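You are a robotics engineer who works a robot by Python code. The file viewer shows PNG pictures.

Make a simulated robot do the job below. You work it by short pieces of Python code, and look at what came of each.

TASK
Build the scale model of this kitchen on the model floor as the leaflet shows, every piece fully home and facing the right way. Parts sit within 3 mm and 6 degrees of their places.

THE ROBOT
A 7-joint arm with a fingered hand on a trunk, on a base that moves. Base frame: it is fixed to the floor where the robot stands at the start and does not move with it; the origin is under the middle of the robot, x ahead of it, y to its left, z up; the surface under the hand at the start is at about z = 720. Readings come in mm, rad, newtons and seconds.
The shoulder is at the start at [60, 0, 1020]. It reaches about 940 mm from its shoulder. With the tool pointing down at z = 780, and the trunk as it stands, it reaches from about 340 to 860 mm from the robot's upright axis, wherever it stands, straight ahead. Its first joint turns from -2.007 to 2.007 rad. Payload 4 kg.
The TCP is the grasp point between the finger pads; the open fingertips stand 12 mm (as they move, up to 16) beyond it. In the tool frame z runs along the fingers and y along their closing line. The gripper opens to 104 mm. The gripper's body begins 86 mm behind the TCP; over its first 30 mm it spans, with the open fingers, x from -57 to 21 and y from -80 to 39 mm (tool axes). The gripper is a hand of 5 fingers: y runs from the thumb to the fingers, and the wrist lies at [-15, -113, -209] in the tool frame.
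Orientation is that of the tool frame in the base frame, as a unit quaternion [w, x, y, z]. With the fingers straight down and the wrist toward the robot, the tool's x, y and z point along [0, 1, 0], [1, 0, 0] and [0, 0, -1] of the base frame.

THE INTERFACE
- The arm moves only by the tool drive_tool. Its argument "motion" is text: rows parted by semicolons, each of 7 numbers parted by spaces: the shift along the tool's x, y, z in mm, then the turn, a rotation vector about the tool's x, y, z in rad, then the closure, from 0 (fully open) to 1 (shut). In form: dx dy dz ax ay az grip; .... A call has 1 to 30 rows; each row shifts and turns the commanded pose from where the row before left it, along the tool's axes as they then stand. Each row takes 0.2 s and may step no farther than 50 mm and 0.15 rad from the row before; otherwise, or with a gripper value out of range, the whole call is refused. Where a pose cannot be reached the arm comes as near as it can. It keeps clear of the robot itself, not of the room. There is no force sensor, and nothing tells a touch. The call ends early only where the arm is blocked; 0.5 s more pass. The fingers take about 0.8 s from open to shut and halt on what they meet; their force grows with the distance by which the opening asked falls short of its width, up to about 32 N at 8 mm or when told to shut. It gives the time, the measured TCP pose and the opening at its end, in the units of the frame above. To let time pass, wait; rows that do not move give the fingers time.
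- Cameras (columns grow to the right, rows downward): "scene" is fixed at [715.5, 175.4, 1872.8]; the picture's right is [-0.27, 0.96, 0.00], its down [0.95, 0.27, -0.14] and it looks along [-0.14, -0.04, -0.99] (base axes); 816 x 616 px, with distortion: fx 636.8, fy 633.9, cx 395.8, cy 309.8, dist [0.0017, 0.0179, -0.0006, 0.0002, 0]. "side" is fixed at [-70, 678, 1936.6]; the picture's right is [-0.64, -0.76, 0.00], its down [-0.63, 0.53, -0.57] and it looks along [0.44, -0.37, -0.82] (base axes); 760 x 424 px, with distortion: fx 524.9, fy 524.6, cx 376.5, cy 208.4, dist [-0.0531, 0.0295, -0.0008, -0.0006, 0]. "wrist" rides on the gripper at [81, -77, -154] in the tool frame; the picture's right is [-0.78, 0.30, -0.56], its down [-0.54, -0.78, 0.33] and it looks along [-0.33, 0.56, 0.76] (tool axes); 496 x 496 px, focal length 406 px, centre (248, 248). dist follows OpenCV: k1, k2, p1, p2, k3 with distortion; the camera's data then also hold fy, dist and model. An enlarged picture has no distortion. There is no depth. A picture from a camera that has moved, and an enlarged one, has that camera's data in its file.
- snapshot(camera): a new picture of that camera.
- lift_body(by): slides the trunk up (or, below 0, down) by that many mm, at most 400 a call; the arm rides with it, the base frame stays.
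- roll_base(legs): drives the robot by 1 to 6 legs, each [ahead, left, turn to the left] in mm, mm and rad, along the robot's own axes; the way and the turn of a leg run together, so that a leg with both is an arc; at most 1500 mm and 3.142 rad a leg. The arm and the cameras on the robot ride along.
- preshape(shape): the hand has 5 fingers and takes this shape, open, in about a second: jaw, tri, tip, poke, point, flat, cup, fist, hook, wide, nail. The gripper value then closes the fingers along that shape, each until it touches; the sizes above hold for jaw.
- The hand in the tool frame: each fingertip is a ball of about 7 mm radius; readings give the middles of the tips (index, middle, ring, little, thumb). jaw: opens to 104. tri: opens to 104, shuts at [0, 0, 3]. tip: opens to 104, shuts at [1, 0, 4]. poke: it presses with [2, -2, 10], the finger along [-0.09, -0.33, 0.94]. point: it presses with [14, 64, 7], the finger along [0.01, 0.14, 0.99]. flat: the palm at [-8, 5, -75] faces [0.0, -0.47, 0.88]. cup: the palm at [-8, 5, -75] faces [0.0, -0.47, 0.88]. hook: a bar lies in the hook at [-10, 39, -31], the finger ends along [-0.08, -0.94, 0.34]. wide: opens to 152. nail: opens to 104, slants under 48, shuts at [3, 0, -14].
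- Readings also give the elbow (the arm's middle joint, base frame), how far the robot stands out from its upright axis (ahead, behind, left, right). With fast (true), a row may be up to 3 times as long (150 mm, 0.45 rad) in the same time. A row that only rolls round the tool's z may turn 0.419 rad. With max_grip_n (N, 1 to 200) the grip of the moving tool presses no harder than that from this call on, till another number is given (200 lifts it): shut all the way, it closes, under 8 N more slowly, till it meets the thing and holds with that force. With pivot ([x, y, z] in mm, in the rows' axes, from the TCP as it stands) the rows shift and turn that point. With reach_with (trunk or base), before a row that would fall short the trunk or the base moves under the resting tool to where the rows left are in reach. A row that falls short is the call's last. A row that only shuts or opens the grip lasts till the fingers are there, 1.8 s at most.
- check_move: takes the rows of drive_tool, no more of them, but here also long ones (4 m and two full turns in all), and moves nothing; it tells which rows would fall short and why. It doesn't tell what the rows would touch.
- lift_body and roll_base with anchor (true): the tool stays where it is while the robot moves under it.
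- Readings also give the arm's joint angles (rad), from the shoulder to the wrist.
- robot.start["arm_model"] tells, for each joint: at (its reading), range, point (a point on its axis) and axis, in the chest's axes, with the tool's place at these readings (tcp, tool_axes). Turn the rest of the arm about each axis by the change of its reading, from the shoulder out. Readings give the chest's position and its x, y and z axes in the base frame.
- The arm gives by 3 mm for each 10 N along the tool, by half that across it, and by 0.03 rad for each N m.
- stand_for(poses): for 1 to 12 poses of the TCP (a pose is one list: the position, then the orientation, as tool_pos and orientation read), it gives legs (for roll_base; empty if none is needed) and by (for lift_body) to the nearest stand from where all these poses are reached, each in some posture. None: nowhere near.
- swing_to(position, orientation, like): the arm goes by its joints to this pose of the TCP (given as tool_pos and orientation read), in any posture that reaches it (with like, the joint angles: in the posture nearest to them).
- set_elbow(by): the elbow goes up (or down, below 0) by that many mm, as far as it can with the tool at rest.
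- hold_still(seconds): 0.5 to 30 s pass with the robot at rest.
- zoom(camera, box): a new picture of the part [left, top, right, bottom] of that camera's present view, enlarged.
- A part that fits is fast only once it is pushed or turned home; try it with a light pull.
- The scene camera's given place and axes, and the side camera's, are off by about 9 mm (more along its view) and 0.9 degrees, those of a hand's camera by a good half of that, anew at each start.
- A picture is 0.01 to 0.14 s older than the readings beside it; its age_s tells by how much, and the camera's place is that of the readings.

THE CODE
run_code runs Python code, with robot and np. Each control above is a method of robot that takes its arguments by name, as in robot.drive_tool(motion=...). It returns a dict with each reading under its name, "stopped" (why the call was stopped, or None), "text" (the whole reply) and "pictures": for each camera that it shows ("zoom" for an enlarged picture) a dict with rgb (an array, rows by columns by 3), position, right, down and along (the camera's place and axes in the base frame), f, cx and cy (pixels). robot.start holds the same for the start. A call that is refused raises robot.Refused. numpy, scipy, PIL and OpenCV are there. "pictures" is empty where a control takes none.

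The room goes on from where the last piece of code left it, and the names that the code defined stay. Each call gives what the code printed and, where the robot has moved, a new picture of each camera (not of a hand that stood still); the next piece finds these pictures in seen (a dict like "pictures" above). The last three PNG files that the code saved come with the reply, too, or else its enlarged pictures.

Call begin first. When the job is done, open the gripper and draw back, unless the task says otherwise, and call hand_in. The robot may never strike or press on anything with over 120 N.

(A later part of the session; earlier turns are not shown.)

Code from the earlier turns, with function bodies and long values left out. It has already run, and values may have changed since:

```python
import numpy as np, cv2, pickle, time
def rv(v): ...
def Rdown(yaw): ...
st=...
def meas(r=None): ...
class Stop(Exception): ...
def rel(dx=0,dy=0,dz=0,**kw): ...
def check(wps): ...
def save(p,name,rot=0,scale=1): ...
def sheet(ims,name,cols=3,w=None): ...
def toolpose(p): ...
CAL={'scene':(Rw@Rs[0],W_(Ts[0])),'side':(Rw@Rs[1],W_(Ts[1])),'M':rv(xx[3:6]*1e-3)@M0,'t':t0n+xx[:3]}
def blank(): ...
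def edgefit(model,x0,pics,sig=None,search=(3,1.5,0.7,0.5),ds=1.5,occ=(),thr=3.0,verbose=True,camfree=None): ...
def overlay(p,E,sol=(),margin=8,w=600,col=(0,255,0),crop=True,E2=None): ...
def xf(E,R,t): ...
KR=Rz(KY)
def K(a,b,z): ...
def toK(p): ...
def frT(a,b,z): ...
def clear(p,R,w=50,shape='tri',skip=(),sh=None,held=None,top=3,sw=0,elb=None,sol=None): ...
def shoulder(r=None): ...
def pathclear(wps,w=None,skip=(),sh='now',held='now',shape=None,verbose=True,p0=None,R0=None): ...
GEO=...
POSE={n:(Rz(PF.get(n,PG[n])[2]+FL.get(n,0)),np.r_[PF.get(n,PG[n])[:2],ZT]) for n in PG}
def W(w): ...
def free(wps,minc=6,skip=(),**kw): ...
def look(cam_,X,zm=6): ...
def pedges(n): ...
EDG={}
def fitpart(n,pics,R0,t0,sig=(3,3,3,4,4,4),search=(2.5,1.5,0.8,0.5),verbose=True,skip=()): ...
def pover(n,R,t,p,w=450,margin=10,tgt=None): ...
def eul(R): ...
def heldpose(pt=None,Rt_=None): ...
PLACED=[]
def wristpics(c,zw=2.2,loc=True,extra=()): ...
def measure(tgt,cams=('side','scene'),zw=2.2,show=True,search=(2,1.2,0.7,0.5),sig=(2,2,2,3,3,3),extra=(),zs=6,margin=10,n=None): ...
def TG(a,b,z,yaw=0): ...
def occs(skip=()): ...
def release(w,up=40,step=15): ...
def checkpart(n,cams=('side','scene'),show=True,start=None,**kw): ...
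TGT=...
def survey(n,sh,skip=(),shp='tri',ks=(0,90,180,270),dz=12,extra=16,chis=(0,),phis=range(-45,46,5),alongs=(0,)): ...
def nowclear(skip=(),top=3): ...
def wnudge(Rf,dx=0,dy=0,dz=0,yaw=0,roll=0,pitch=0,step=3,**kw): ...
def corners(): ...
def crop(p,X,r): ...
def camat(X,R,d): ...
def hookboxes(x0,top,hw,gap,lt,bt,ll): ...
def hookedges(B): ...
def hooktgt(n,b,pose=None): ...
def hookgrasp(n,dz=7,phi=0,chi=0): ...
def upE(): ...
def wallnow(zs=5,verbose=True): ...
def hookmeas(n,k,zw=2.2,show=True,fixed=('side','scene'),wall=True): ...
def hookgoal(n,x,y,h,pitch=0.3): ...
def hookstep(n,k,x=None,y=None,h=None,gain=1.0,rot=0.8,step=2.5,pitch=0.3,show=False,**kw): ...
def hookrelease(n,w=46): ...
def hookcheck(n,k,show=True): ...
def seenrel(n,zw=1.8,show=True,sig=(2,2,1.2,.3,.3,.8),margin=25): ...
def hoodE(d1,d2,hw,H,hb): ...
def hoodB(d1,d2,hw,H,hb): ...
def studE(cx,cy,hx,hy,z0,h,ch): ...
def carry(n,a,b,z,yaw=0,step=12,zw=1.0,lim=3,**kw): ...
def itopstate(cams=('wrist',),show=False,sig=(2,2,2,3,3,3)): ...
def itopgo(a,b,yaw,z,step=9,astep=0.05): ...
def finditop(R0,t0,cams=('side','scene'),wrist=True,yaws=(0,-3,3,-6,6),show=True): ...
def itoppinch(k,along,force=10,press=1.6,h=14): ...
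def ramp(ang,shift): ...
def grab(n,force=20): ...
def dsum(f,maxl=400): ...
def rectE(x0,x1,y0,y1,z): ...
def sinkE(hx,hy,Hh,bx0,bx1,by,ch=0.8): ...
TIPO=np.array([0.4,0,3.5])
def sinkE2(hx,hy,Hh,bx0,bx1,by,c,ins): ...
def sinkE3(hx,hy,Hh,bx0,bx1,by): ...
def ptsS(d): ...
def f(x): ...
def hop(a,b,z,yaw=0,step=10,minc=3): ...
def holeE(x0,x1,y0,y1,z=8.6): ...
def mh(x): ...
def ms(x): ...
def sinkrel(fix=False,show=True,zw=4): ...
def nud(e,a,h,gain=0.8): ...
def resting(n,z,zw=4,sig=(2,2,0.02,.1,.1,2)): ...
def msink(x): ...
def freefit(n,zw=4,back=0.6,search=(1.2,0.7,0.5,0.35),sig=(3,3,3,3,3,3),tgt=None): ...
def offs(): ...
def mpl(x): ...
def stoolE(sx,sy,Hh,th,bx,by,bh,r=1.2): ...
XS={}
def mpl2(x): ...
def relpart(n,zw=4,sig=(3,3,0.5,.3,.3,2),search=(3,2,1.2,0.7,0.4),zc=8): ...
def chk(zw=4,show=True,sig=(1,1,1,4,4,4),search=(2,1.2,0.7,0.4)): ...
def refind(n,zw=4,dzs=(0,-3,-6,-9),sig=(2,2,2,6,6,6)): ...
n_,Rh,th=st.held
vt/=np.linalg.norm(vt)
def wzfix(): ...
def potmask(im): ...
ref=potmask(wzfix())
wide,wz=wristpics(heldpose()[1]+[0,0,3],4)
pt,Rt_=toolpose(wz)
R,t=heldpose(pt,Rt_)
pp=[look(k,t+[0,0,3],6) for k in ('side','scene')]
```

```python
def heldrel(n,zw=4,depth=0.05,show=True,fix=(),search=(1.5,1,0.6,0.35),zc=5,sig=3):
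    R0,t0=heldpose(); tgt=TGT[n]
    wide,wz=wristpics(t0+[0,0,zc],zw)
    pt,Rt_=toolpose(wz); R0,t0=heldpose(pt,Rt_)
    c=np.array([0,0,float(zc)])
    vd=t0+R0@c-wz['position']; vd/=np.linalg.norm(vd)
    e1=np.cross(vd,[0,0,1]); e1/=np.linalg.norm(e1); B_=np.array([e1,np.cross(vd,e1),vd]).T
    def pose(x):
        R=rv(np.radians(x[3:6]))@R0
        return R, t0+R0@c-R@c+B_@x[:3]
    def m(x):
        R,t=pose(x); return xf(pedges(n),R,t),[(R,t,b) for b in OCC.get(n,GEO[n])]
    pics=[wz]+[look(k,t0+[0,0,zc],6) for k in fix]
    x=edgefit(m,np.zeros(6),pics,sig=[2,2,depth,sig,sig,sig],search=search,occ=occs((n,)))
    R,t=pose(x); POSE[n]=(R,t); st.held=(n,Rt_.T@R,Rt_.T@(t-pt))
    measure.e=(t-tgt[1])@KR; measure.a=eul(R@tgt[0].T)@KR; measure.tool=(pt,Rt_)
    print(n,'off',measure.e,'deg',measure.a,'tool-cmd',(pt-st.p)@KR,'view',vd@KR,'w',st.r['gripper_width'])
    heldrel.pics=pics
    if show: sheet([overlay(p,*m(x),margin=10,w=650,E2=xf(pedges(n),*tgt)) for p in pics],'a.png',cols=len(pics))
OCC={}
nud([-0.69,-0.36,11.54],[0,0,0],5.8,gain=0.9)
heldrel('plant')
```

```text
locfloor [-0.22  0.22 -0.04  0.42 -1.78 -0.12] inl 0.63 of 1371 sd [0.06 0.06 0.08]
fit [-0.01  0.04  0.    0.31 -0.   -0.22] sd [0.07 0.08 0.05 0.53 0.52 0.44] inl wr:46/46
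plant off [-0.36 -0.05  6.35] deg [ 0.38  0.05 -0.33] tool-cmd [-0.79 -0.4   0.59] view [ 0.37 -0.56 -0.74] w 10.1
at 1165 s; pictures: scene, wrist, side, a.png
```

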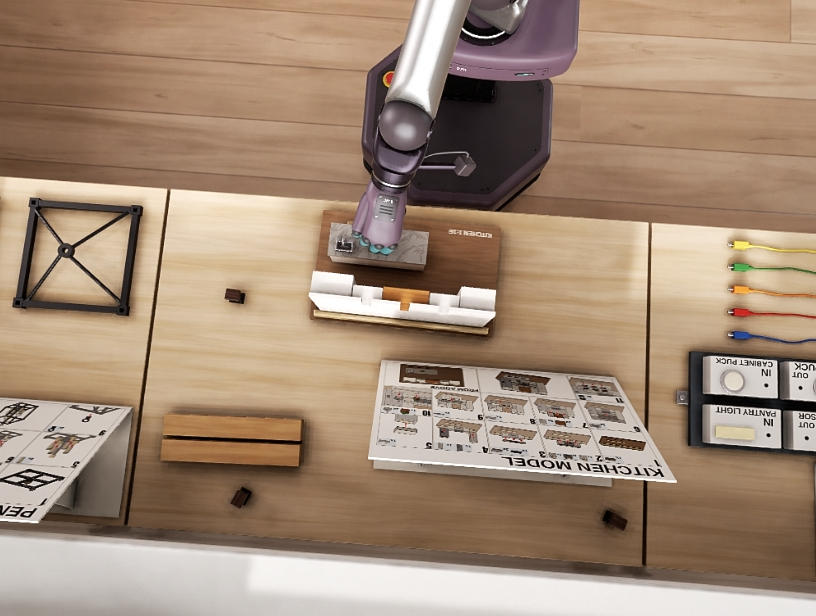

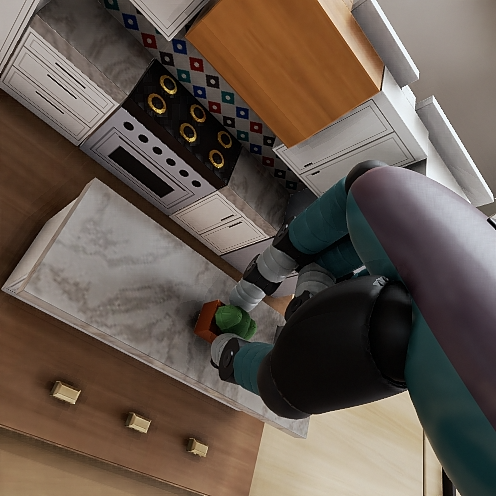

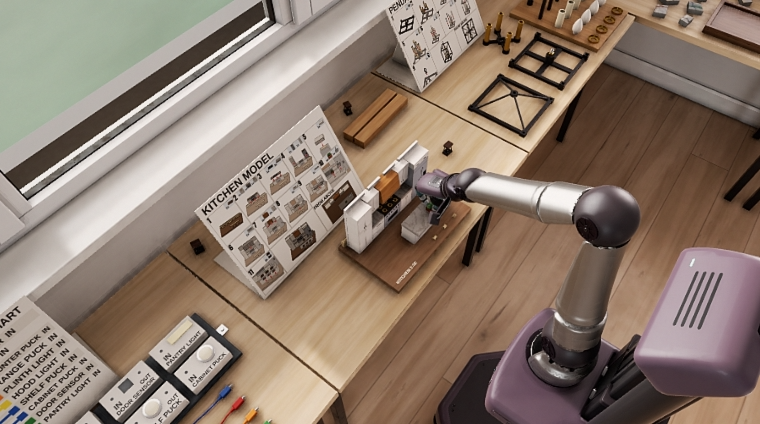

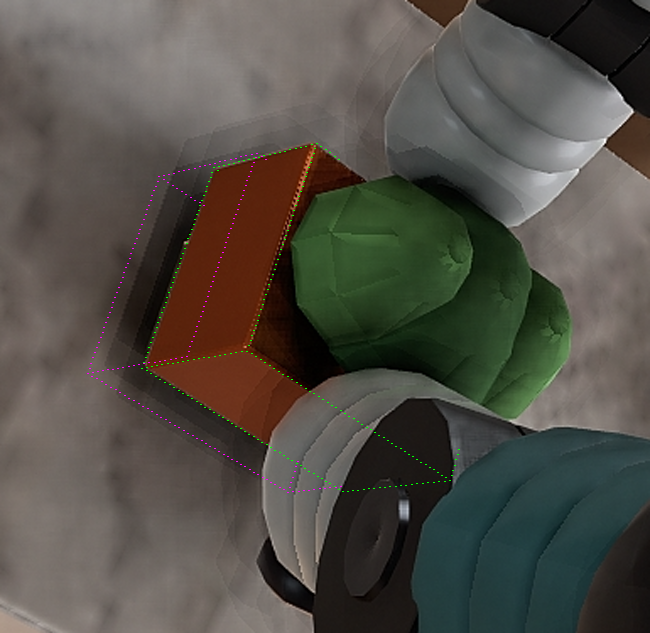

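```python
nud(measure.e,[0,0,0],0.2,gain=0.6)
heldrel('plant',search=(2.5,1.5,0.8,0.4))
```

```text
locfloor [-0.16  1.1  -0.43  0.24 -1.32  0.3 ] inl 0.65 of 1337 sd [0.05 0.05 0.08]
fit [ 0.33 -0.56  0.   -0.56 -1.21  0.99] sd [0.07 0.07 0.05 0.49 0.6  0.44] inl wr:44/44
plant off [0.13 0.04 0.75] deg [-0.44 -1.08  0.69] tool-cmd [-0.58  0.28  0.76] view [ 0.37 -0.56 -0.74] w 12.6
at 1167 s; pictures: scene, wrist, side, a.png
```

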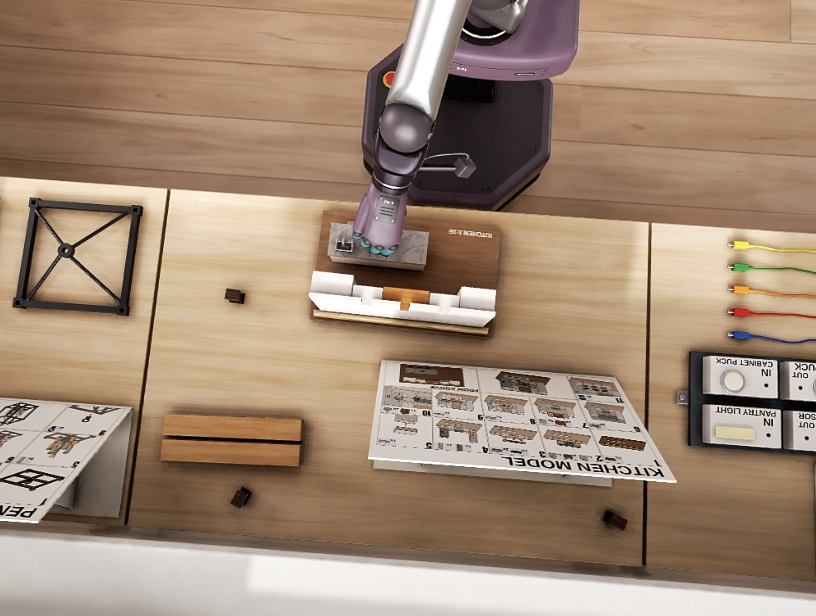

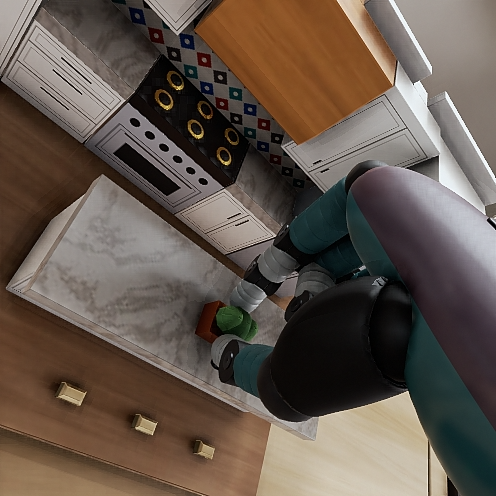

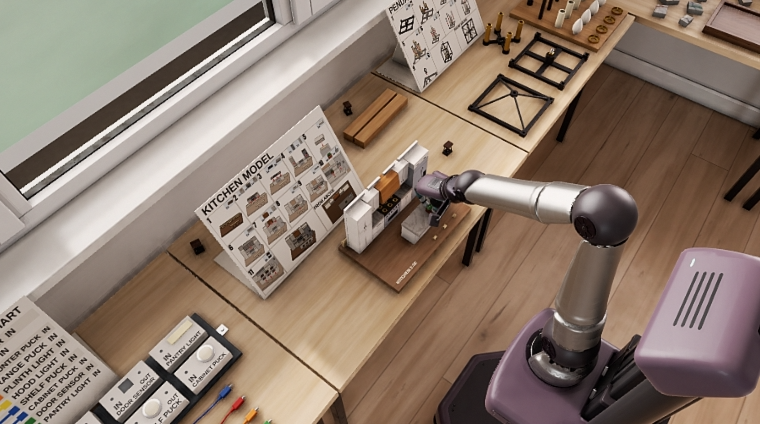

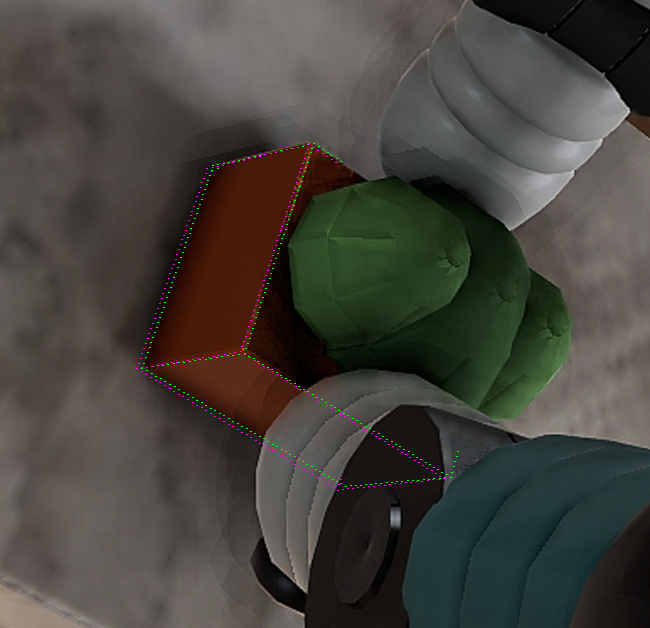

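```python
rel(dz=-2.2,step=1.2,quiet=True)
heldrel('plant',show=False)
rel(dz=1.2,quiet=True)
release(32,0)
robot.hold_still(seconds=0.5)
rel(dz=35,step=8,quiet=True)
if 'plant' not in PLACED: PLACED.append('plant')
POSE['plant']=TGT['plant']
wide,wz=wristpics(TGT['plant'][1]+[0,0,5],4)
R,t=fitpart('plant',[wz],*TGT['plant'],sig=(.5,.5,2,2,2,2)); print((t-TGT['plant'][1])@KR)
free([(K(-125,-150,150),Rdown(5),st.g)],quiet=True)
pp=checkpart('plant',sig=(1,1,2,2,2,2),search=(1.5,0.8,0.5))
sheet([pover('plant',*POSE['plant'],p,w=550,margin=12) for p in [wz]+pp],'a.png',cols=3)
```

```text
locfloor [-0.43  0.99 -0.38  1.07 -1.53 -0.2 ] inl 0.65 of 1333 sd [0.05 0.05 0.08]
fit [ 0.19 -0.23 -0.    0.27 -0.12  0.06] sd [0.07 0.07 0.05 0.49 0.54 0.44] inl wr:44/44
plant off [ 0.48 -0.39 -0.05] deg [-0.2  -1.28  0.75] tool-cmd [-0.19  0.08  2.01] view [ 0.38 -0.56 -0.74] w 12.6
locfloor [-0.92  0.25 -1.23  1.56 -1.05 -0.25] inl 0.64 of 1378 sd [0.08 0.07 0.08]
fit [ 0.05 -0.04  0.66  0.1   0.68  0.28] sd [0.24 0.25 0.54 0.54 0.35 0.29] inl wr:65/70
[-0.02 -0.03  0.66]
clear [(25.1, 'plant/hand'), (33.2, 'sink/hand'), (44.2, 'itop/hand'), (44.2, 'ofc/hand')]
fit [ 0.36 -0.15 -0.09 -0.36 -0.33  0.2 ] sd [0.06 0.06 0.18 0.68 0.61 0.4 ] inl si:60/70 sc:53/71
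plant off [ 0.35 -0.26 -0.09] deg [-0.41 -0.26  0.2 ]
plant T [466.17 -26.53 798.98] yaw 10.6 tilt 0.5
at 1172 s; pictures: scene, wrist, side, a.png
```

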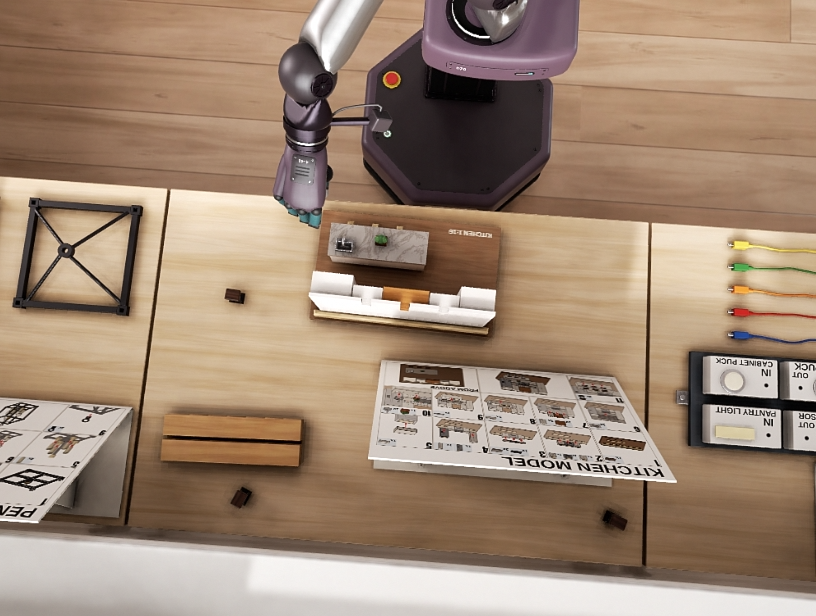

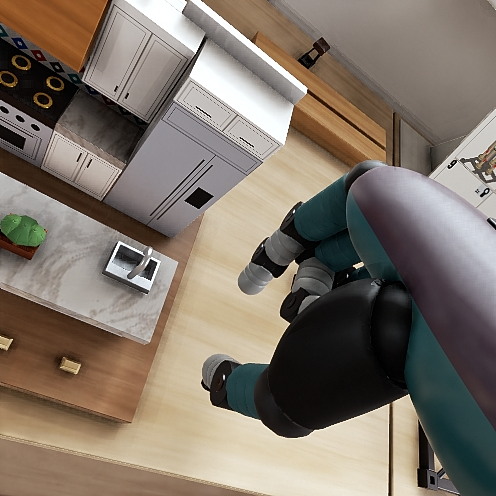

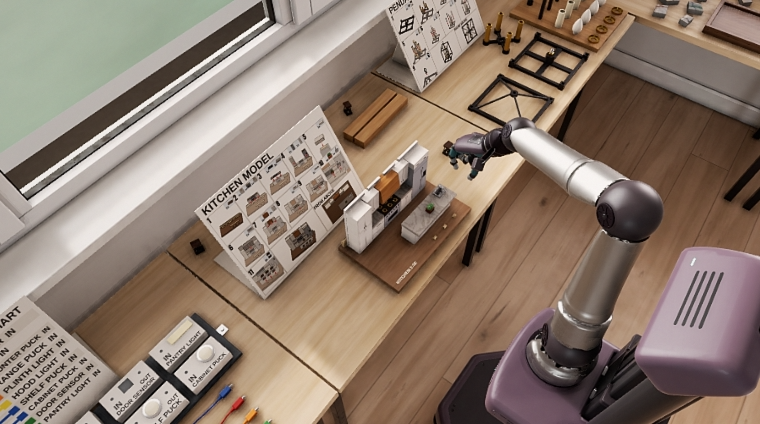

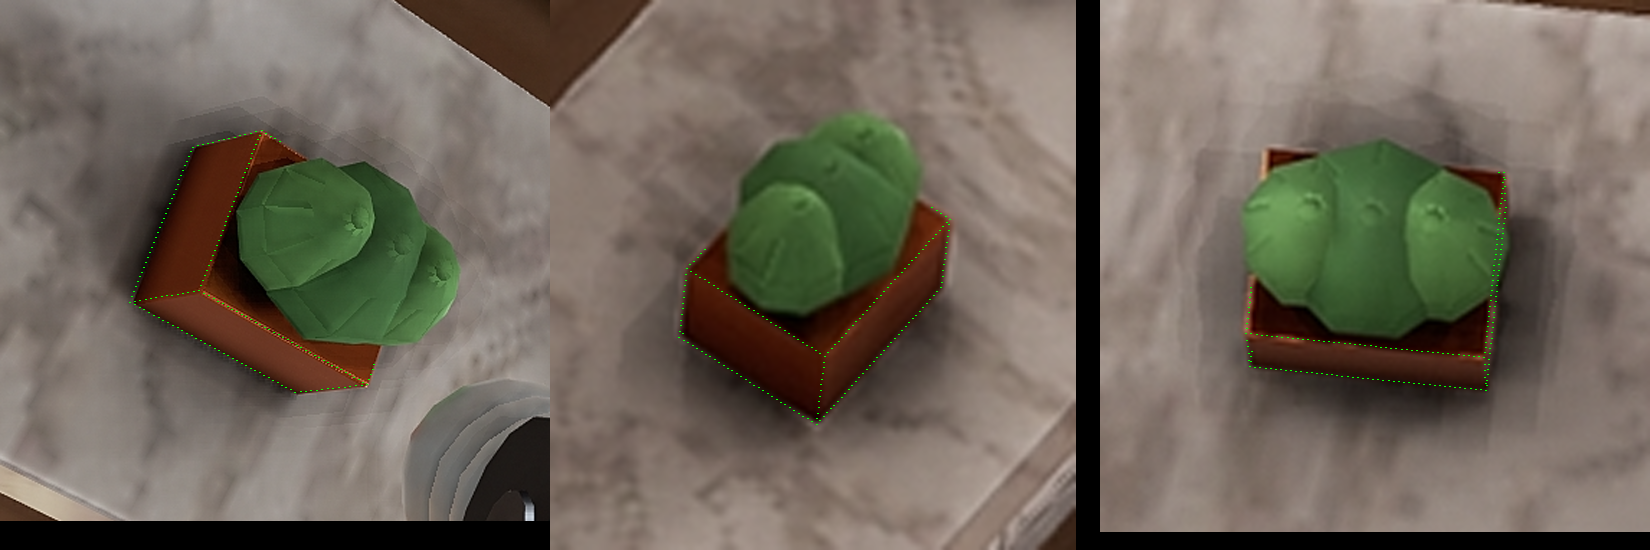

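```python
SB=[-24.94,-69.93,-114.96]
for n in XS:
    EDG[n]=stoolE(9.92,12.95,37.8,6.0,9.95,13.0,5.5)
    OCC[n]=[[-9.9,9.9,-12.9,12.9,32.2,37.2],[-9.95,9.95,-13,13,0,5.5]]
sh=shoulder(); print(sh, st.r['joint angles'])
Mloc=np.array([0,0,34.4])
def gp(pose,k,phi,chi=0,M=Mloc):
    R,t=pose; yaw=np.degrees(np.arctan2(R[1,0],R[0,0]))
    Rg=Rdown(yaw+k)@rv([0,np.radians(phi),0])@rv([np.radians(chi),0,0])
    return t+R@M-Rg@TIPO,Rg
for k,phi in [(270,0),(270,10),(270,20),(270,30),(90,-30),(90,-40)]:
    print(k,phi,'pick',clear(*gp(POSE['stool1'],k,phi),38,'tip',skip=('stool1',),sh=sh))
    for b in SB:
        print('    ',b,clear(*gp(TG(-143.05,b,0,0),k,phi),28,'tip',sh=sh))
for n in ('stool2','stool3'):
    survey(n,np.r_[frT(260,-130,0)[:2],1050] if n=='stool2' else np.r_[frT(420,150,0)[:2],1405],shp='tip',dz=3.4,extra=12,chis=(-20,-10,0,10,20),phis=range(-45,46,5))
blank()
```

```text
[-11.53 128.19 901.95] [1.07, 0.244, 0.443, 1.775, 0.379, 0.609, -0.796]
270 0 pick [(26.9, 'table/hand'), (34.0, 'wall/hand'), (40.1, 'ofc/hand')]
     -24.94 [(7.7, 'itop/hand'), (22.0, 'island/hand'), (24.3, 'plant/hand')]
     -69.93 [(7.7, 'itop/hand'), (20.1, 'plant/hand'), (22.0, 'island/hand')]
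     -114.96 [(7.7, 'itop/hand'), (19.7, 'plant/hand'), (22.1, 'island/hand')]
270 10 pick [(27.0, 'table/hand'), (36.5, 'ofc/hand'), (43.2, 'wall/hand')]
     -24.94 [(11.0, 'itop/hand'), (23.0, 'island/hand'), (27.0, 'floor/hand')]
     -69.93 [(11.1, 'itop/hand'), (23.0, 'island/hand'), (27.0, 'floor/hand')]
     -114.96 [(11.1, 'itop/hand'), (23.0, 'island/hand'), (27.0, 'floor/hand')]
270 20 pick [(27.1, 'table/hand'), (40.5, 'ofc/hand'), (49.4, 'fridge/hand')]
     -24.94 [(13.6, 'itop/hand'), (23.0, 'island/hand'), (27.1, 'floor/hand')]
     -69.93 [(13.6, 'itop/hand'), (23.0, 'island/hand'), (27.1, 'floor/hand')]
     -114.96 [(13.6, 'itop/hand'), (23.0, 'island/hand'), (27.1, 'floor/hand')]
270 30 pick [(27.1, 'table/hand'), (53.3, 'ofc/hand'), (57.6, 'fridge/hand')]
     -24.94 [(16.0, 'itop/hand'), (23.0, 'island/hand'), (27.1, 'floor/hand')]
     -69.93 [(16.0, 'itop/hand'), (23.0, 'island/hand'), (27.1, 'floor/hand')]
     -114.96 [(16.0, 'itop/hand'), (23.0, 'island/hand'), (27.1, 'floor/hand')]
90 -30 pick [(26.6, 'table/hand'), (100.9, 'floor/hand'), (110.6, 'fridge/hand')]
     -24.94 [(12.2, 'itop/hand'), (19.2, 'plant/hand'), (23.5, 'island/hand')]
     -69.93 [(9.0, 'plant/hand'), (12.2, 'itop/hand'), (23.5, 'island/hand')]
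     -114.96 [(12.2, 'itop/hand'), (20.1, 'sink/hand'), (21.4, 'plant/hand')]
90 -40 pick [(26.5, 'table/hand'), (100.4, 'floor/hand'), (110.4, 'fridge/hand')]
     -24.94 [(17.0, 'itop/hand'), (23.6, 'island/hand'), (26.4, 'plant/hand')]
     -69.93 [(17.0, 'itop/hand'), (18.4, 'plant/hand'), (23.6, 'island/hand')]
     -114.96 [(17.0, 'itop/hand'), (23.6, 'island/hand'), (26.5, 'floor/hand')]
stool2 0 yawT 67 [(20.4, 'stool2/89', -45, 0, 0), (20.4, 'stool2/72', -20, 0, 0), (20.4, 'stool2/72', -25, 0, 0)]
stool2 90 yawT 157 [(0.3, 'reach', -30, 20, 0), (0.1, 'reach', -35, 20, 0), (-0.4, 'reach', -25, 20, 0)]
stool2 180 yawT -113 [(1.0, 'rack/123', 35, 0, 0), (1.0, 'rack/123', 30, 10, 0), (-0.2, 'rack/123', 25, 20, 0)]
stool2 270 yawT -23 [(20.5, 'stool2/72', 45, 0, 0), (20.5, 'stool2/72', 40, 0, 0), (20.5, 'stool2/72', 35, 0, 0)]
stool3 0 yawT -21 [(18.1, 'leaflet/2', -10, -10, 0), (15.5, 'reach', -10, -20, 0), (9.6, 'room/15', 0, 20, 0)]
stool3 90 yawT 69 [(0.0, 'leaflet/53', -10, 20, 0), (-1.2, 'strut/53', 10, -10, 0), (-1.6, 'leaflet/53', -5, 20, 0)]
stool3 180 yawT 159 [(11.9, 'leaflet/arm', -35, 20, 0), (10.2, 'sill/0', -30, 20, 0), (7.3, 'sill/0', -25, 20, 0)]
stool3 270 yawT -111 [(13.9, 'leaflet/arm', 25, 20, 0), (13.5, 'reach', 30, 20, 0), (11.0, 'reach', 35, 20, 0)]
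at 1172 s; pictures: none, as the robot has not moved
```

```python
TGT['stool1']=TG(-143.05,SB[2],0,0); TGT['stool2']=TG(-143.05,SB[1],0,0); TGT['stool3']=TG(-143.05,SB[0],0,0)
pg,Rg=gp(POSE['stool1'],270,15); pg2,Rg2=gp(TGT['stool1'],270,15)
wps=[(K(-125,-260,130),Rdown(-40),W(38)),(K(-100,-300,80),Rg,W(38)),(pg+[0,0,40],Rg,W(38)),(pg,Rg,W(38)),(K(-143,-250,50),Rg2,W(38)),(pg2+[0,0,20],Rg2,W(38)),(pg2,Rg2,W(38))]
c=check(wps)
print(pathclear(wps[:3]))
blank()
```

```text
every row is in reach
fingertips at the last pose, as now bent (base frame): [[434.0, -17.0, 772.0], [407.0, 6.0, 820.0], [389.0, 5.0, 824.0], [377.0, 4.0, 827.0], [425.0, 29.0, 773.0]]
clear [(31.5, 'stool1/hand'), (59.2, 'ofc/hand'), (62.0, 'sink/hand'), (67.1, 'table/hand')]
[(31.5, 'stool1/hand'), (59.2, 'ofc/hand'), (62.0, 'sink/hand'), (67.1, 'table/hand')]
at 1172 s; pictures: scene, wrist, side
```

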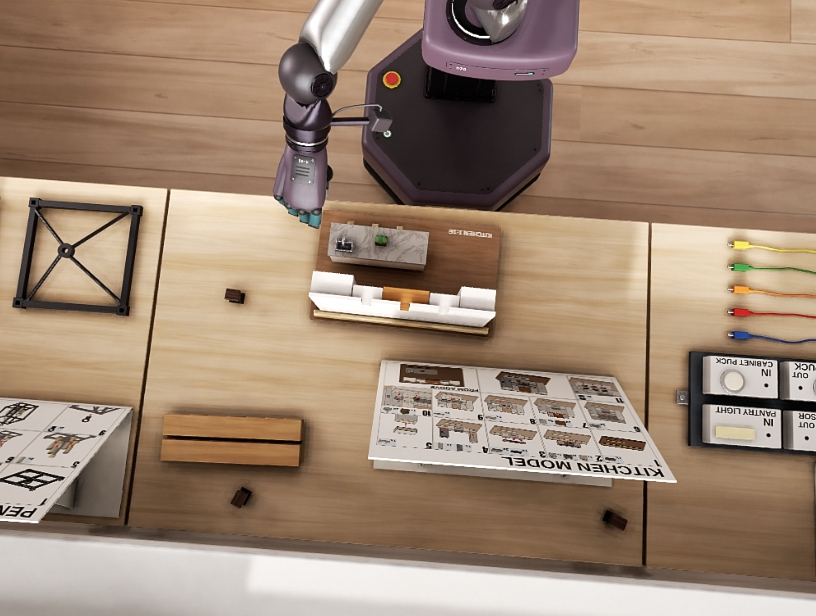

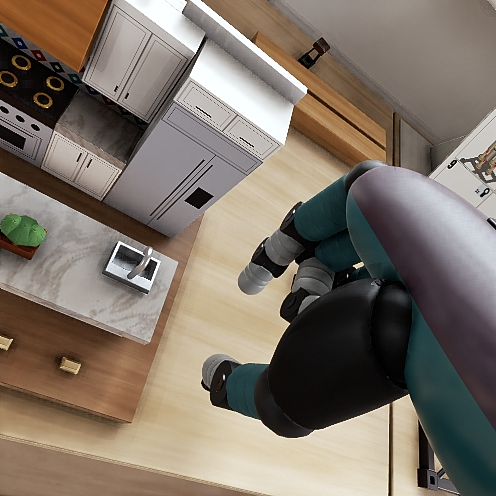

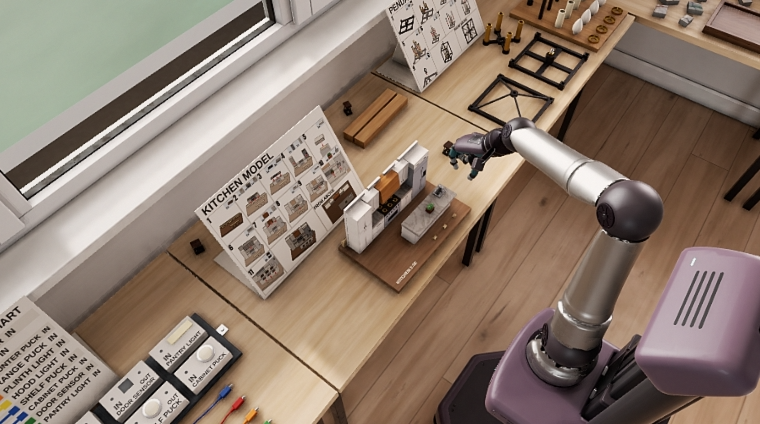

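```python
free(wps[:2],quiet=True)
print(st.r['joint angles'],st.r['elbow'],nowclear())
assert st.r['elbow'][2]>1050
free([(pg+[0,0,40],Rg,W(38))],step=25,quiet=True)
print(st.r['joint angles'],st.r['elbow'],nowclear())
w1=look('wrist',POSE['stool1'][1]+[0,0,18],4)
free([(pg+[0,0,12],Rg,W(38))],minc=2,step=10,quiet=True)
def fitocc(n,pics,R0,t0,sig,search,c=(0,0,0),verbose=True):
    c=np.array(c,float)
    def pose(x):
        R=rv(np.radians(x[3:6]))@R0; return R,t0+R0@c-R@c+x[:3]
    def m(x):
        R,t=pose(x); return xf(pedges(n),R,t),[(R,t,b) for b in OCC.get(n,GEO[n])]
    x=edgefit(m,np.zeros(6),pics,sig=sig,search=search,occ=occs((n,)),verbose=verbose)
    return pose(x)
def sover(n,R,t,p,w=650,margin=12,tgt=None):
    return overlay(p,xf(pedges(n),R,t),[(R,t,b) for b in OCC.get(n,GEO[n])],margin=margin,w=w,E2=None if tgt is None else xf(pedges(n),*tgt))
def relst(n,zw=3.5,sig=(3,3,0.7,.3,.3,2),search=(3,2,1.2,0.7,0.4),zc=20):
    R0,t0=POSE[n]
    wz=look('wrist',t0+[0,0,zc],zw); pt,Rt_=toolpose(wz)
    R,t=fitocc(n,[wz],R0,t0,sig,search)
    tips=(np.array(st.r['fingertips'])[[0,4]]@Rt_.T+pt-t)@R
    err=pt-st.p-(t-t0)
    print('tips in part',tips.round(1).tolist(),'hand err',err,'yaw',eul(R@R0.T)[2].round(1))
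    save(sover(n,R,t,wz,w=750,margin=18),'a.png'); relst.pose=(R,t); return tips
relst('stool1')
save(cv2.resize(w1['rgb'],None,fx=1.6,fy=1.6,interpolation=cv2.INTER_CUBIC),'b.png')
```

```text
clear [(62.0, 'sink/hand'), (66.2, 'ofc/hand'), (70.6, 'fridge/hand'), (81.7, 'itop/hand')]
[0.229, 0.593, -0.565, 1.602, -0.244, 0.473, 1.299] [183.7, 128.9, 1189.9] [(88.5, 'table/hand'), (109.2, 'ofc/hand'), (110.3, 'stool1/hand')]
clear [(31.5, 'stool1/hand'), (59.2, 'ofc/hand'), (67.1, 'table/hand'), (96.0, 'wall/hand')]
[0.276, 0.866, -0.476, 1.175, -0.195, 0.663, 1.353] [252.9, 112.3, 1126.4] [(29.9, 'stool1/hand'), (58.2, 'ofc/hand'), (65.9, 'table/hand')]
clear [(8.2, 'stool1/hand'), (39.1, 'table/hand'), (44.0, 'ofc/hand')]
fit [ 0.1   0.45  0.01 -0.05  0.02 -0.07] sd [0.04 0.12 0.29 0.12 0.07 0.15] inl wr:124/126
tips in part [[0.5, -26.3, 45.2], [-1.0, 26.7, 46.7]] hand err [ 0.43 -0.67  0.11] yaw -0.1
at 1179 s; pictures: scene, wrist, side, a.png, b.png
```

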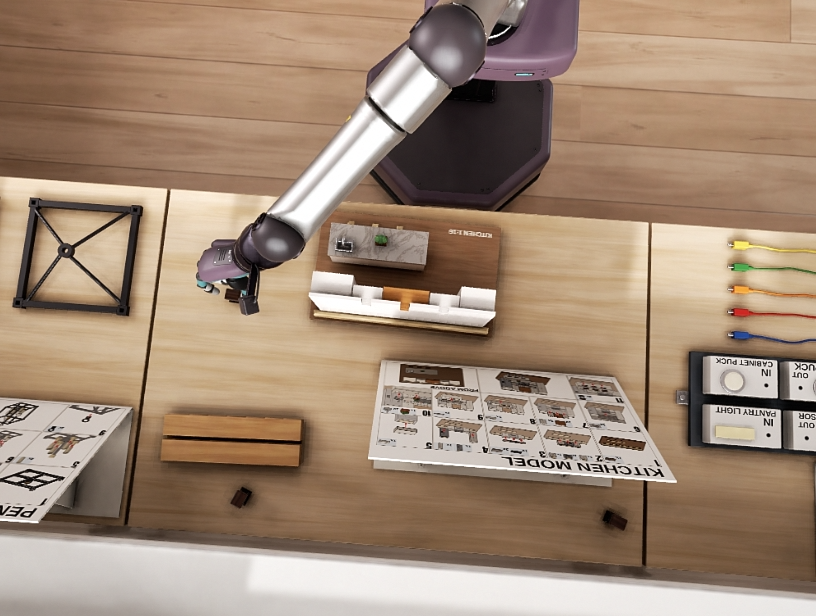

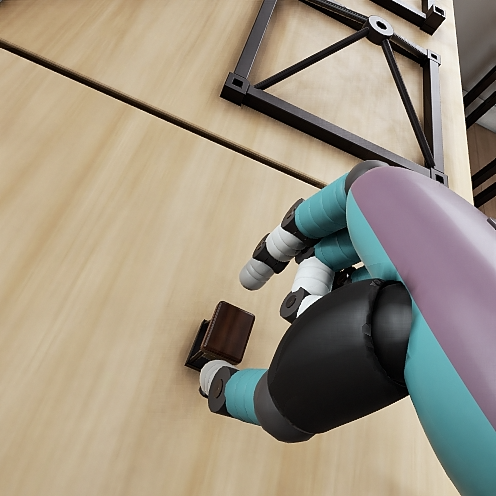

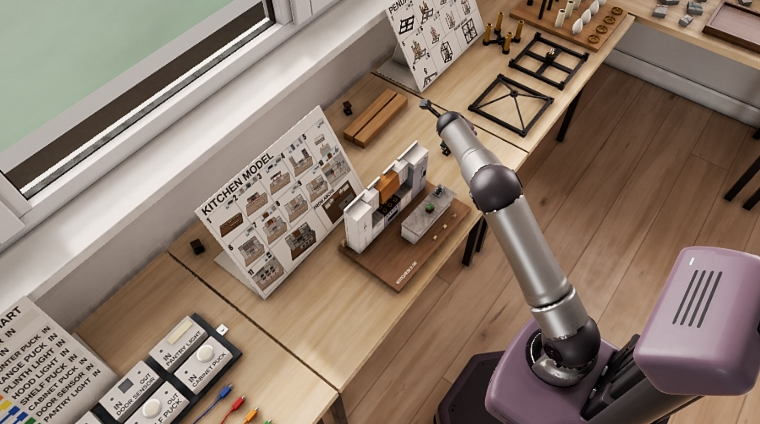

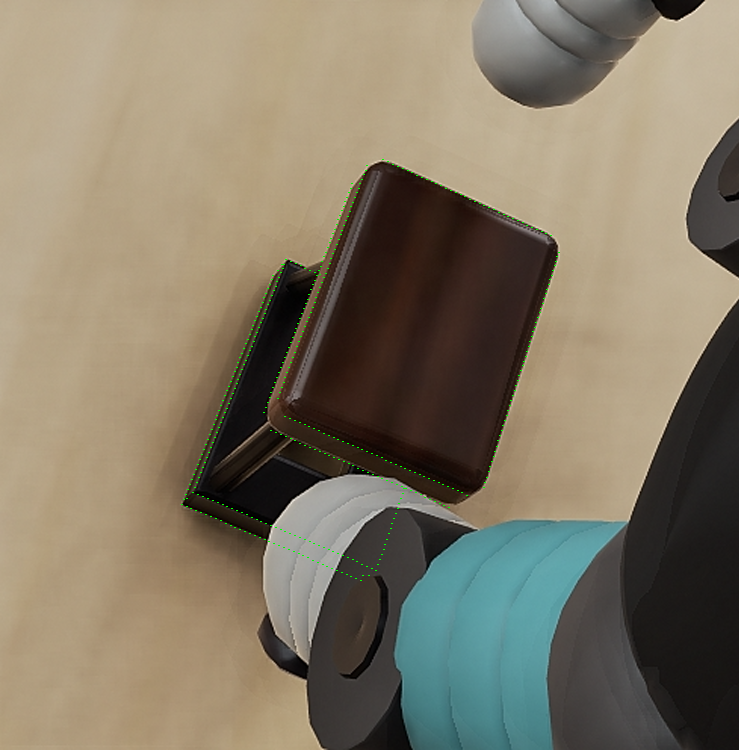

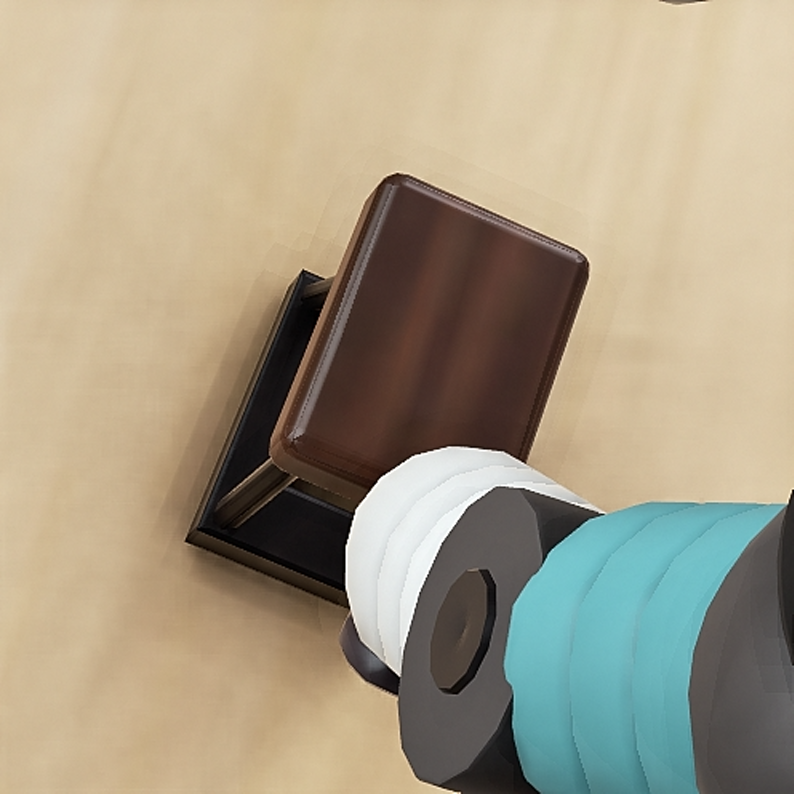

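```python
Rp=POSE['stool1'][0]
wnudge(Rp,dx=0.2,dy=-1.1,dz=-11.7,roll=-2.0,step=4)
tips=relst('stool1')
```

```text
fit [ 0.93  0.1   0.49 -0.11 -0.12 -0.06] sd [0.04 0.13 0.29 0.13 0.07 0.16] inl wr:129/130
tips in part [[0.8, -27.6, 34.8], [-0.6, 25.4, 34.7]] hand err [ 0.49 -0.71  0.63] yaw -0.1
at 1180 s; pictures: scene, wrist, side, a.png
```

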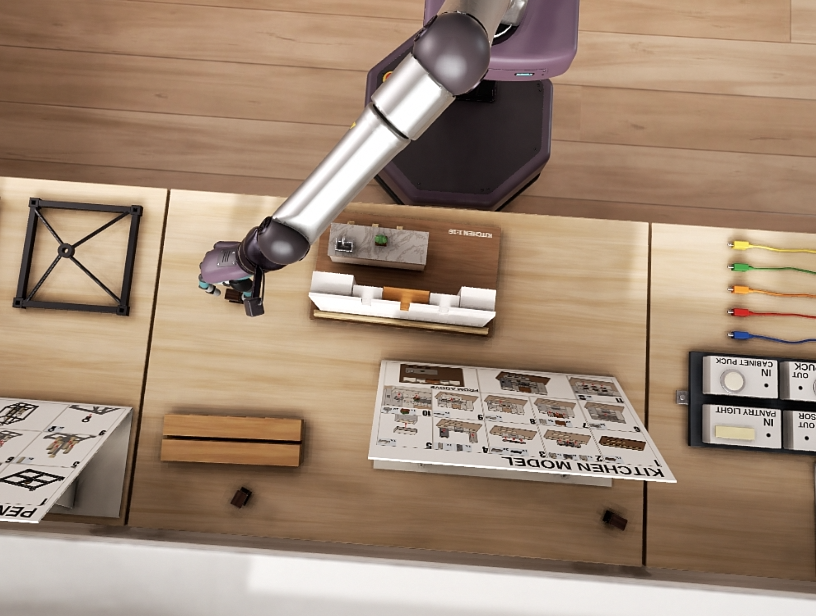

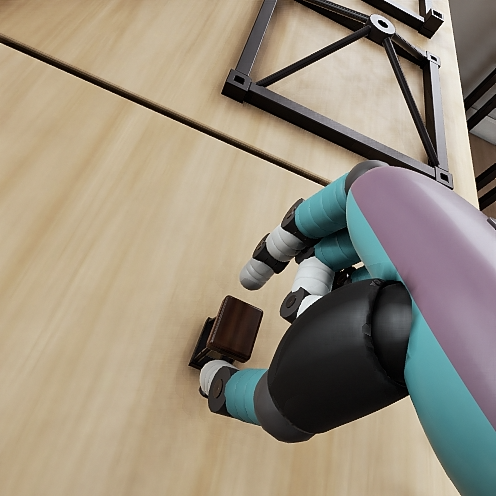

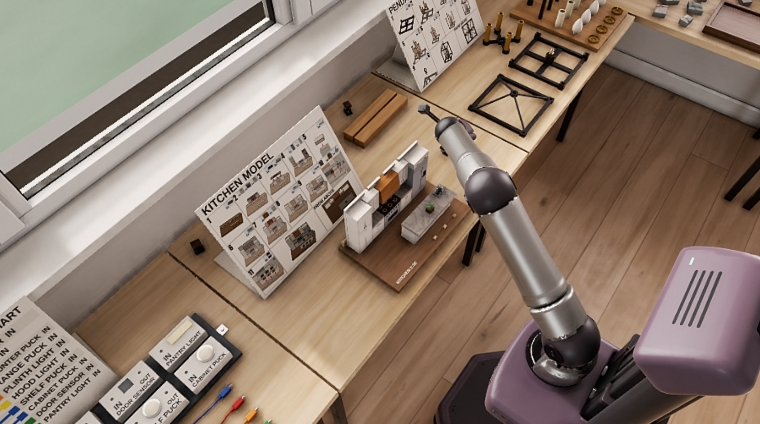

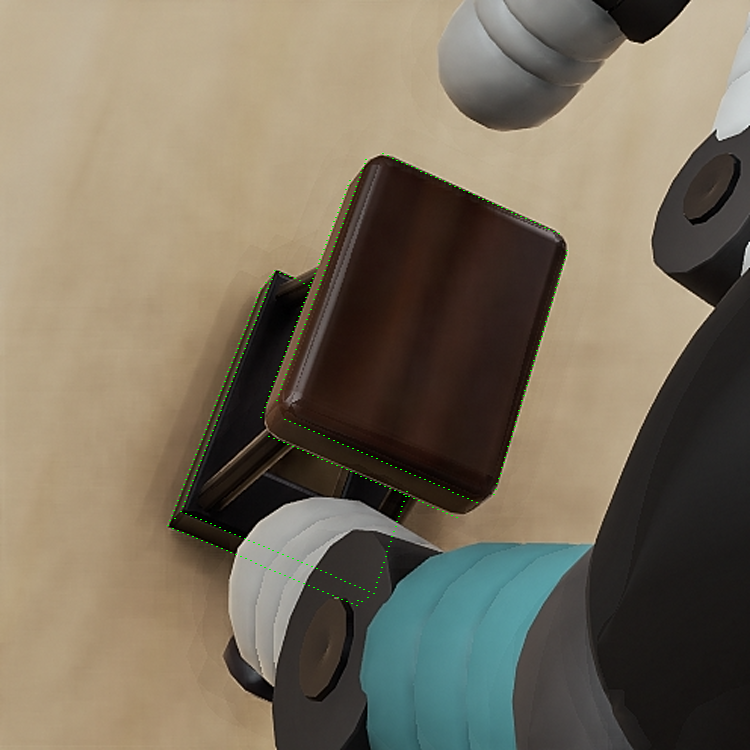

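```python
rel(dz=-0.8,quiet=True)
tips=relst('stool1')
pt,Rt_=meas()
grab('stool1',6)
def sthand(n,zw=3.5,sig=(2,2,1.5,4,4,4),search=(2.5,1.5,0.8,0.4),fix=()):
    R0,t0=heldpose()
    wz=look('wrist',t0+[0,0,20],zw); pt,Rt_=toolpose(wz); R0,t0=heldpose(pt,Rt_)
    R,t=fitocc(n,[wz],R0,t0,sig,search,c=(0,0,34))
    old=st.held; POSE[n]=(R,t); st.held=(n,Rt_.T@R,Rt_.T@(t-pt))
    print(' K',toK(t),'deg',eul(R@KR.T)@KR,'tips',((np.array(st.r['fingertips'])[[0,4]]@Rt_.T+pt-t)@R).round(1).tolist(),'turn',eul(st.held[1]@old[1].T),'w',st.r['gripper_width'])
    save(sover(n,R,t,wz,w=750,margin=14),'a.png')
    sthand.ok=edgefit.inl[0]>0.7 and abs(eul(st.held[1]@old[1].T)).max()<5
sthand('stool1')
rel(dz=6,step=3,quiet=True)
sthand('stool1')
```

```text
fit [ 1.18 -0.57 -0.06 -0.15 -0.07  0.05] sd [0.04 0.14 0.29 0.14 0.07 0.16] inl wr:128/130
tips in part [[1.0, -27.5, 32.6], [-0.4, 25.5, 32.6]] hand err [ 0.71 -0.54 -0.72] yaw 0.1
grip w 21.6 [[0.0, 19.4, 4.2], [-8.6, -2.5, -58.3], [-0.5, -18.0, 2.8]]
fit [ 0.74 -1.27  0.08 -0.74  0.67  0.92] sd [0.1  0.41 0.42 0.94 0.17 0.26] inl wr:83/96
 K [  13.83 -311.38  -18.7 ] deg [-0.69  0.76 -1.67] tips [[1.0, -20.3, 33.5], [0.7, 17.2, 33.9]] turn [-0.37 -0.73 -1.08] w 21.6
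fit [ 0.38 -2.3   0.26  1.21  0.21 -0.3 ] sd [0.05 0.19 0.36 0.24 0.1  0.18] inl wr:93/97
 K [  13.   -312.04  -12.34] deg [ 0.55  0.77 -2.05] tips [[1.1, -17.9, 33.6], [0.5, 19.5, 33.3]] turn [ 1.1  -0.05  0.61] w 21.6
at 1183 s; pictures: scene, wrist, side, a.png
```

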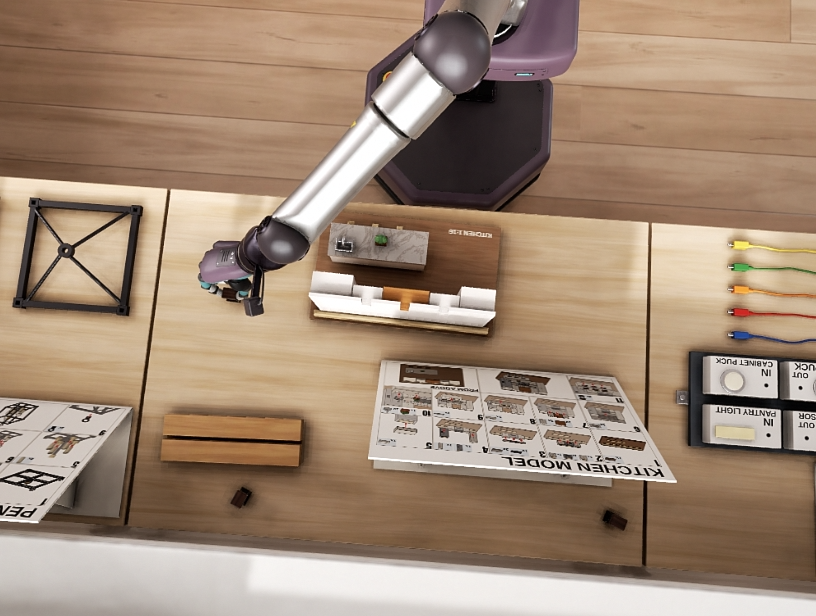

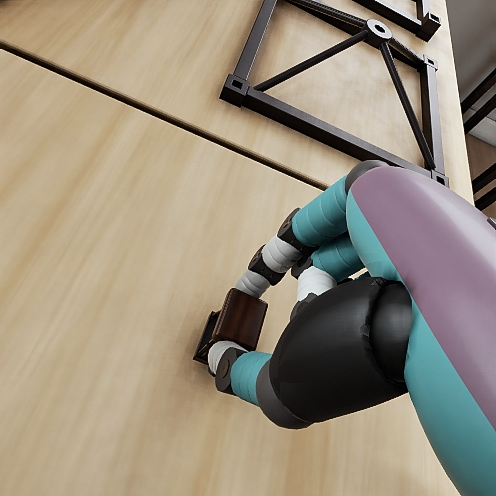

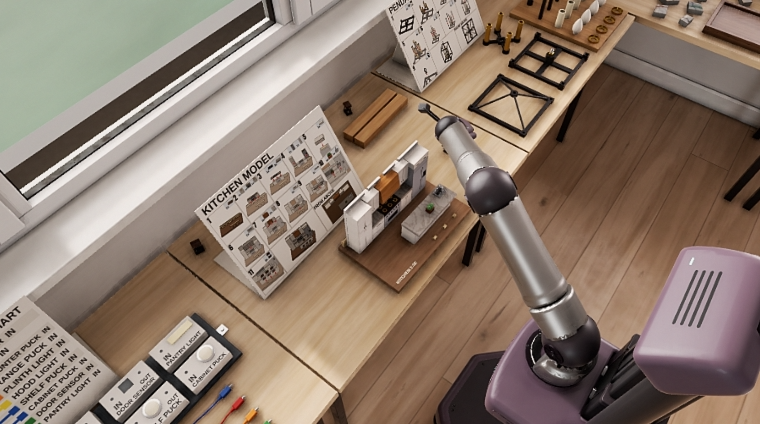

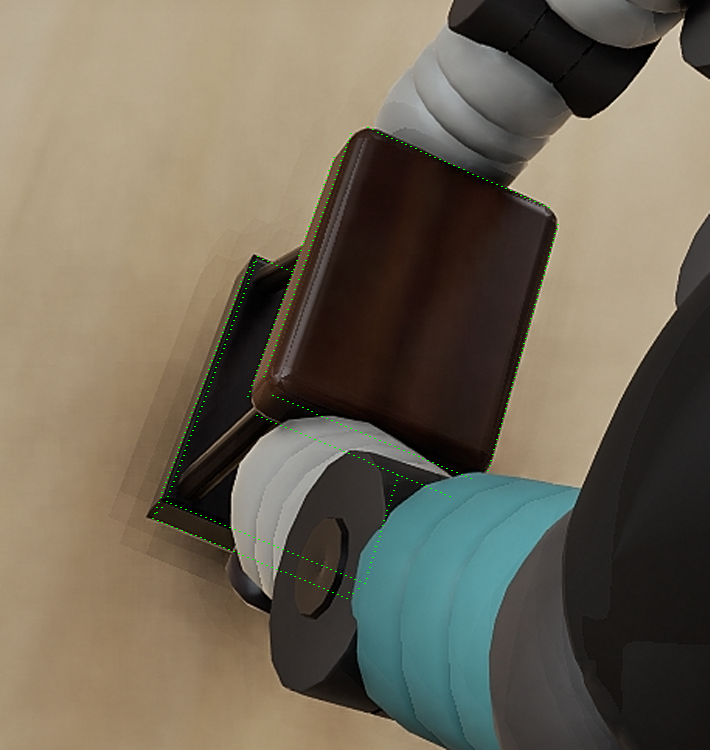

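```python
for a,b,z in [(-40,-300,-10),(-146,-250,-8),(-147,-225,14),(-146,-160,14)]:
    hop(a,b,z,step=12,minc=4)
    sthand('stool1',sig=(1.5,1.5,1,4,4,4))
    if not sthand.ok: raise Stop('moved')
hop(-143.05,SB[2],12.5,step=8,minc=3)
heldrel('stool1',zw=3.5,depth=1.0,zc=15,fix=('side','scene'))
```

```text
clear [(6.4, 'table/held'), (36.8, 'ofc/hand'), (47.1, 'fridge/hand'), (48.8, 'wall/hand')]
fit [ 0.1  -0.04  0.22  0.64 -0.96 -0.11] sd [0.04 0.18 0.33 0.21 0.08 0.16] inl wr:97/98
 K [ -39.71 -300.81   -9.66] deg [ 0.55 -0.73 -0.34] tips [[1.0, -17.9, 33.5], [0.4, 19.5, 32.9]] turn [0.42 1.05 0.27] w 21.6
clear [(8.2, 'table/held'), (44.3, 'ofc/hand'), (48.2, 'wall/hand'), (55.7, 'itop/hand')]
fit [-0.02  0.2   0.02 -0.37 -0.12  0.09] sd [0.05 0.19 0.36 0.24 0.09 0.17] inl wr:94/97
 K [-146.23 -249.35   -6.78] deg [-0.49  0.08 -0.19] tips [[1.0, -18.1, 33.4], [0.4, 19.4, 33.0]] turn [-0.35  0.06 -0.19] w 21.6
clear [(14.3, 'table/held'), (45.1, 'floor/held'), (47.8, 'itop/hand'), (52.0, 'floor/hand')]
fit [ 0.05 -0.21 -0.02  0.51  0.03 -0.13] sd [0.05 0.18 0.33 0.22 0.08 0.16] inl wr:95/98
 K [-146.39 -224.89   13.67] deg [ 0.38  0.18 -0.25] tips [[1.0, -17.9, 33.6], [0.4, 19.6, 32.8]] turn [0.46 0.05 0.25] w 21.6
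clear [(12.3, 'itop/held'), (13.3, 'itop/hand'), (14.0, 'floor/held'), (25.5, 'island/held')]
fit [ 0.45  0.18 -0.14  0.14  0.43 -2.06] sd [0.05 0.2  0.34 0.24 0.1  0.18] inl wr:93/101
 K [-146.01 -158.72   15.07] deg [ 0.18  0.61 -2.37] tips [[1.2, -17.9, 33.8], [1.1, 19.8, 33.4]] turn [-0.31 -0.5   2.02] w 22.0
clear [(8.5, 'itop/held'), (12.5, 'floor/held'), (21.0, 'island/held')]
locfloor [-0.54 -0.43 -0.44  0.58  0.38  0.07] inl 0.75 of 252 sd [0.06 0.1  0.19]
fit [ 0.4  -0.14  1.27 -0.03 -0.42  2.4 ] sd [0.03 0.06 0.29 0.25 0.09 0.18] inl wr:93/96 sc:56/61
stool1 off [-0.4   0.18 11.29] deg [-0.08 -0.66  2.15] tool-cmd [ 0.    0.74 -0.07] view [-0.16 -0.42 -0.89] w 21.8
at 1192 s; pictures: scene, wrist, side, a.png
```

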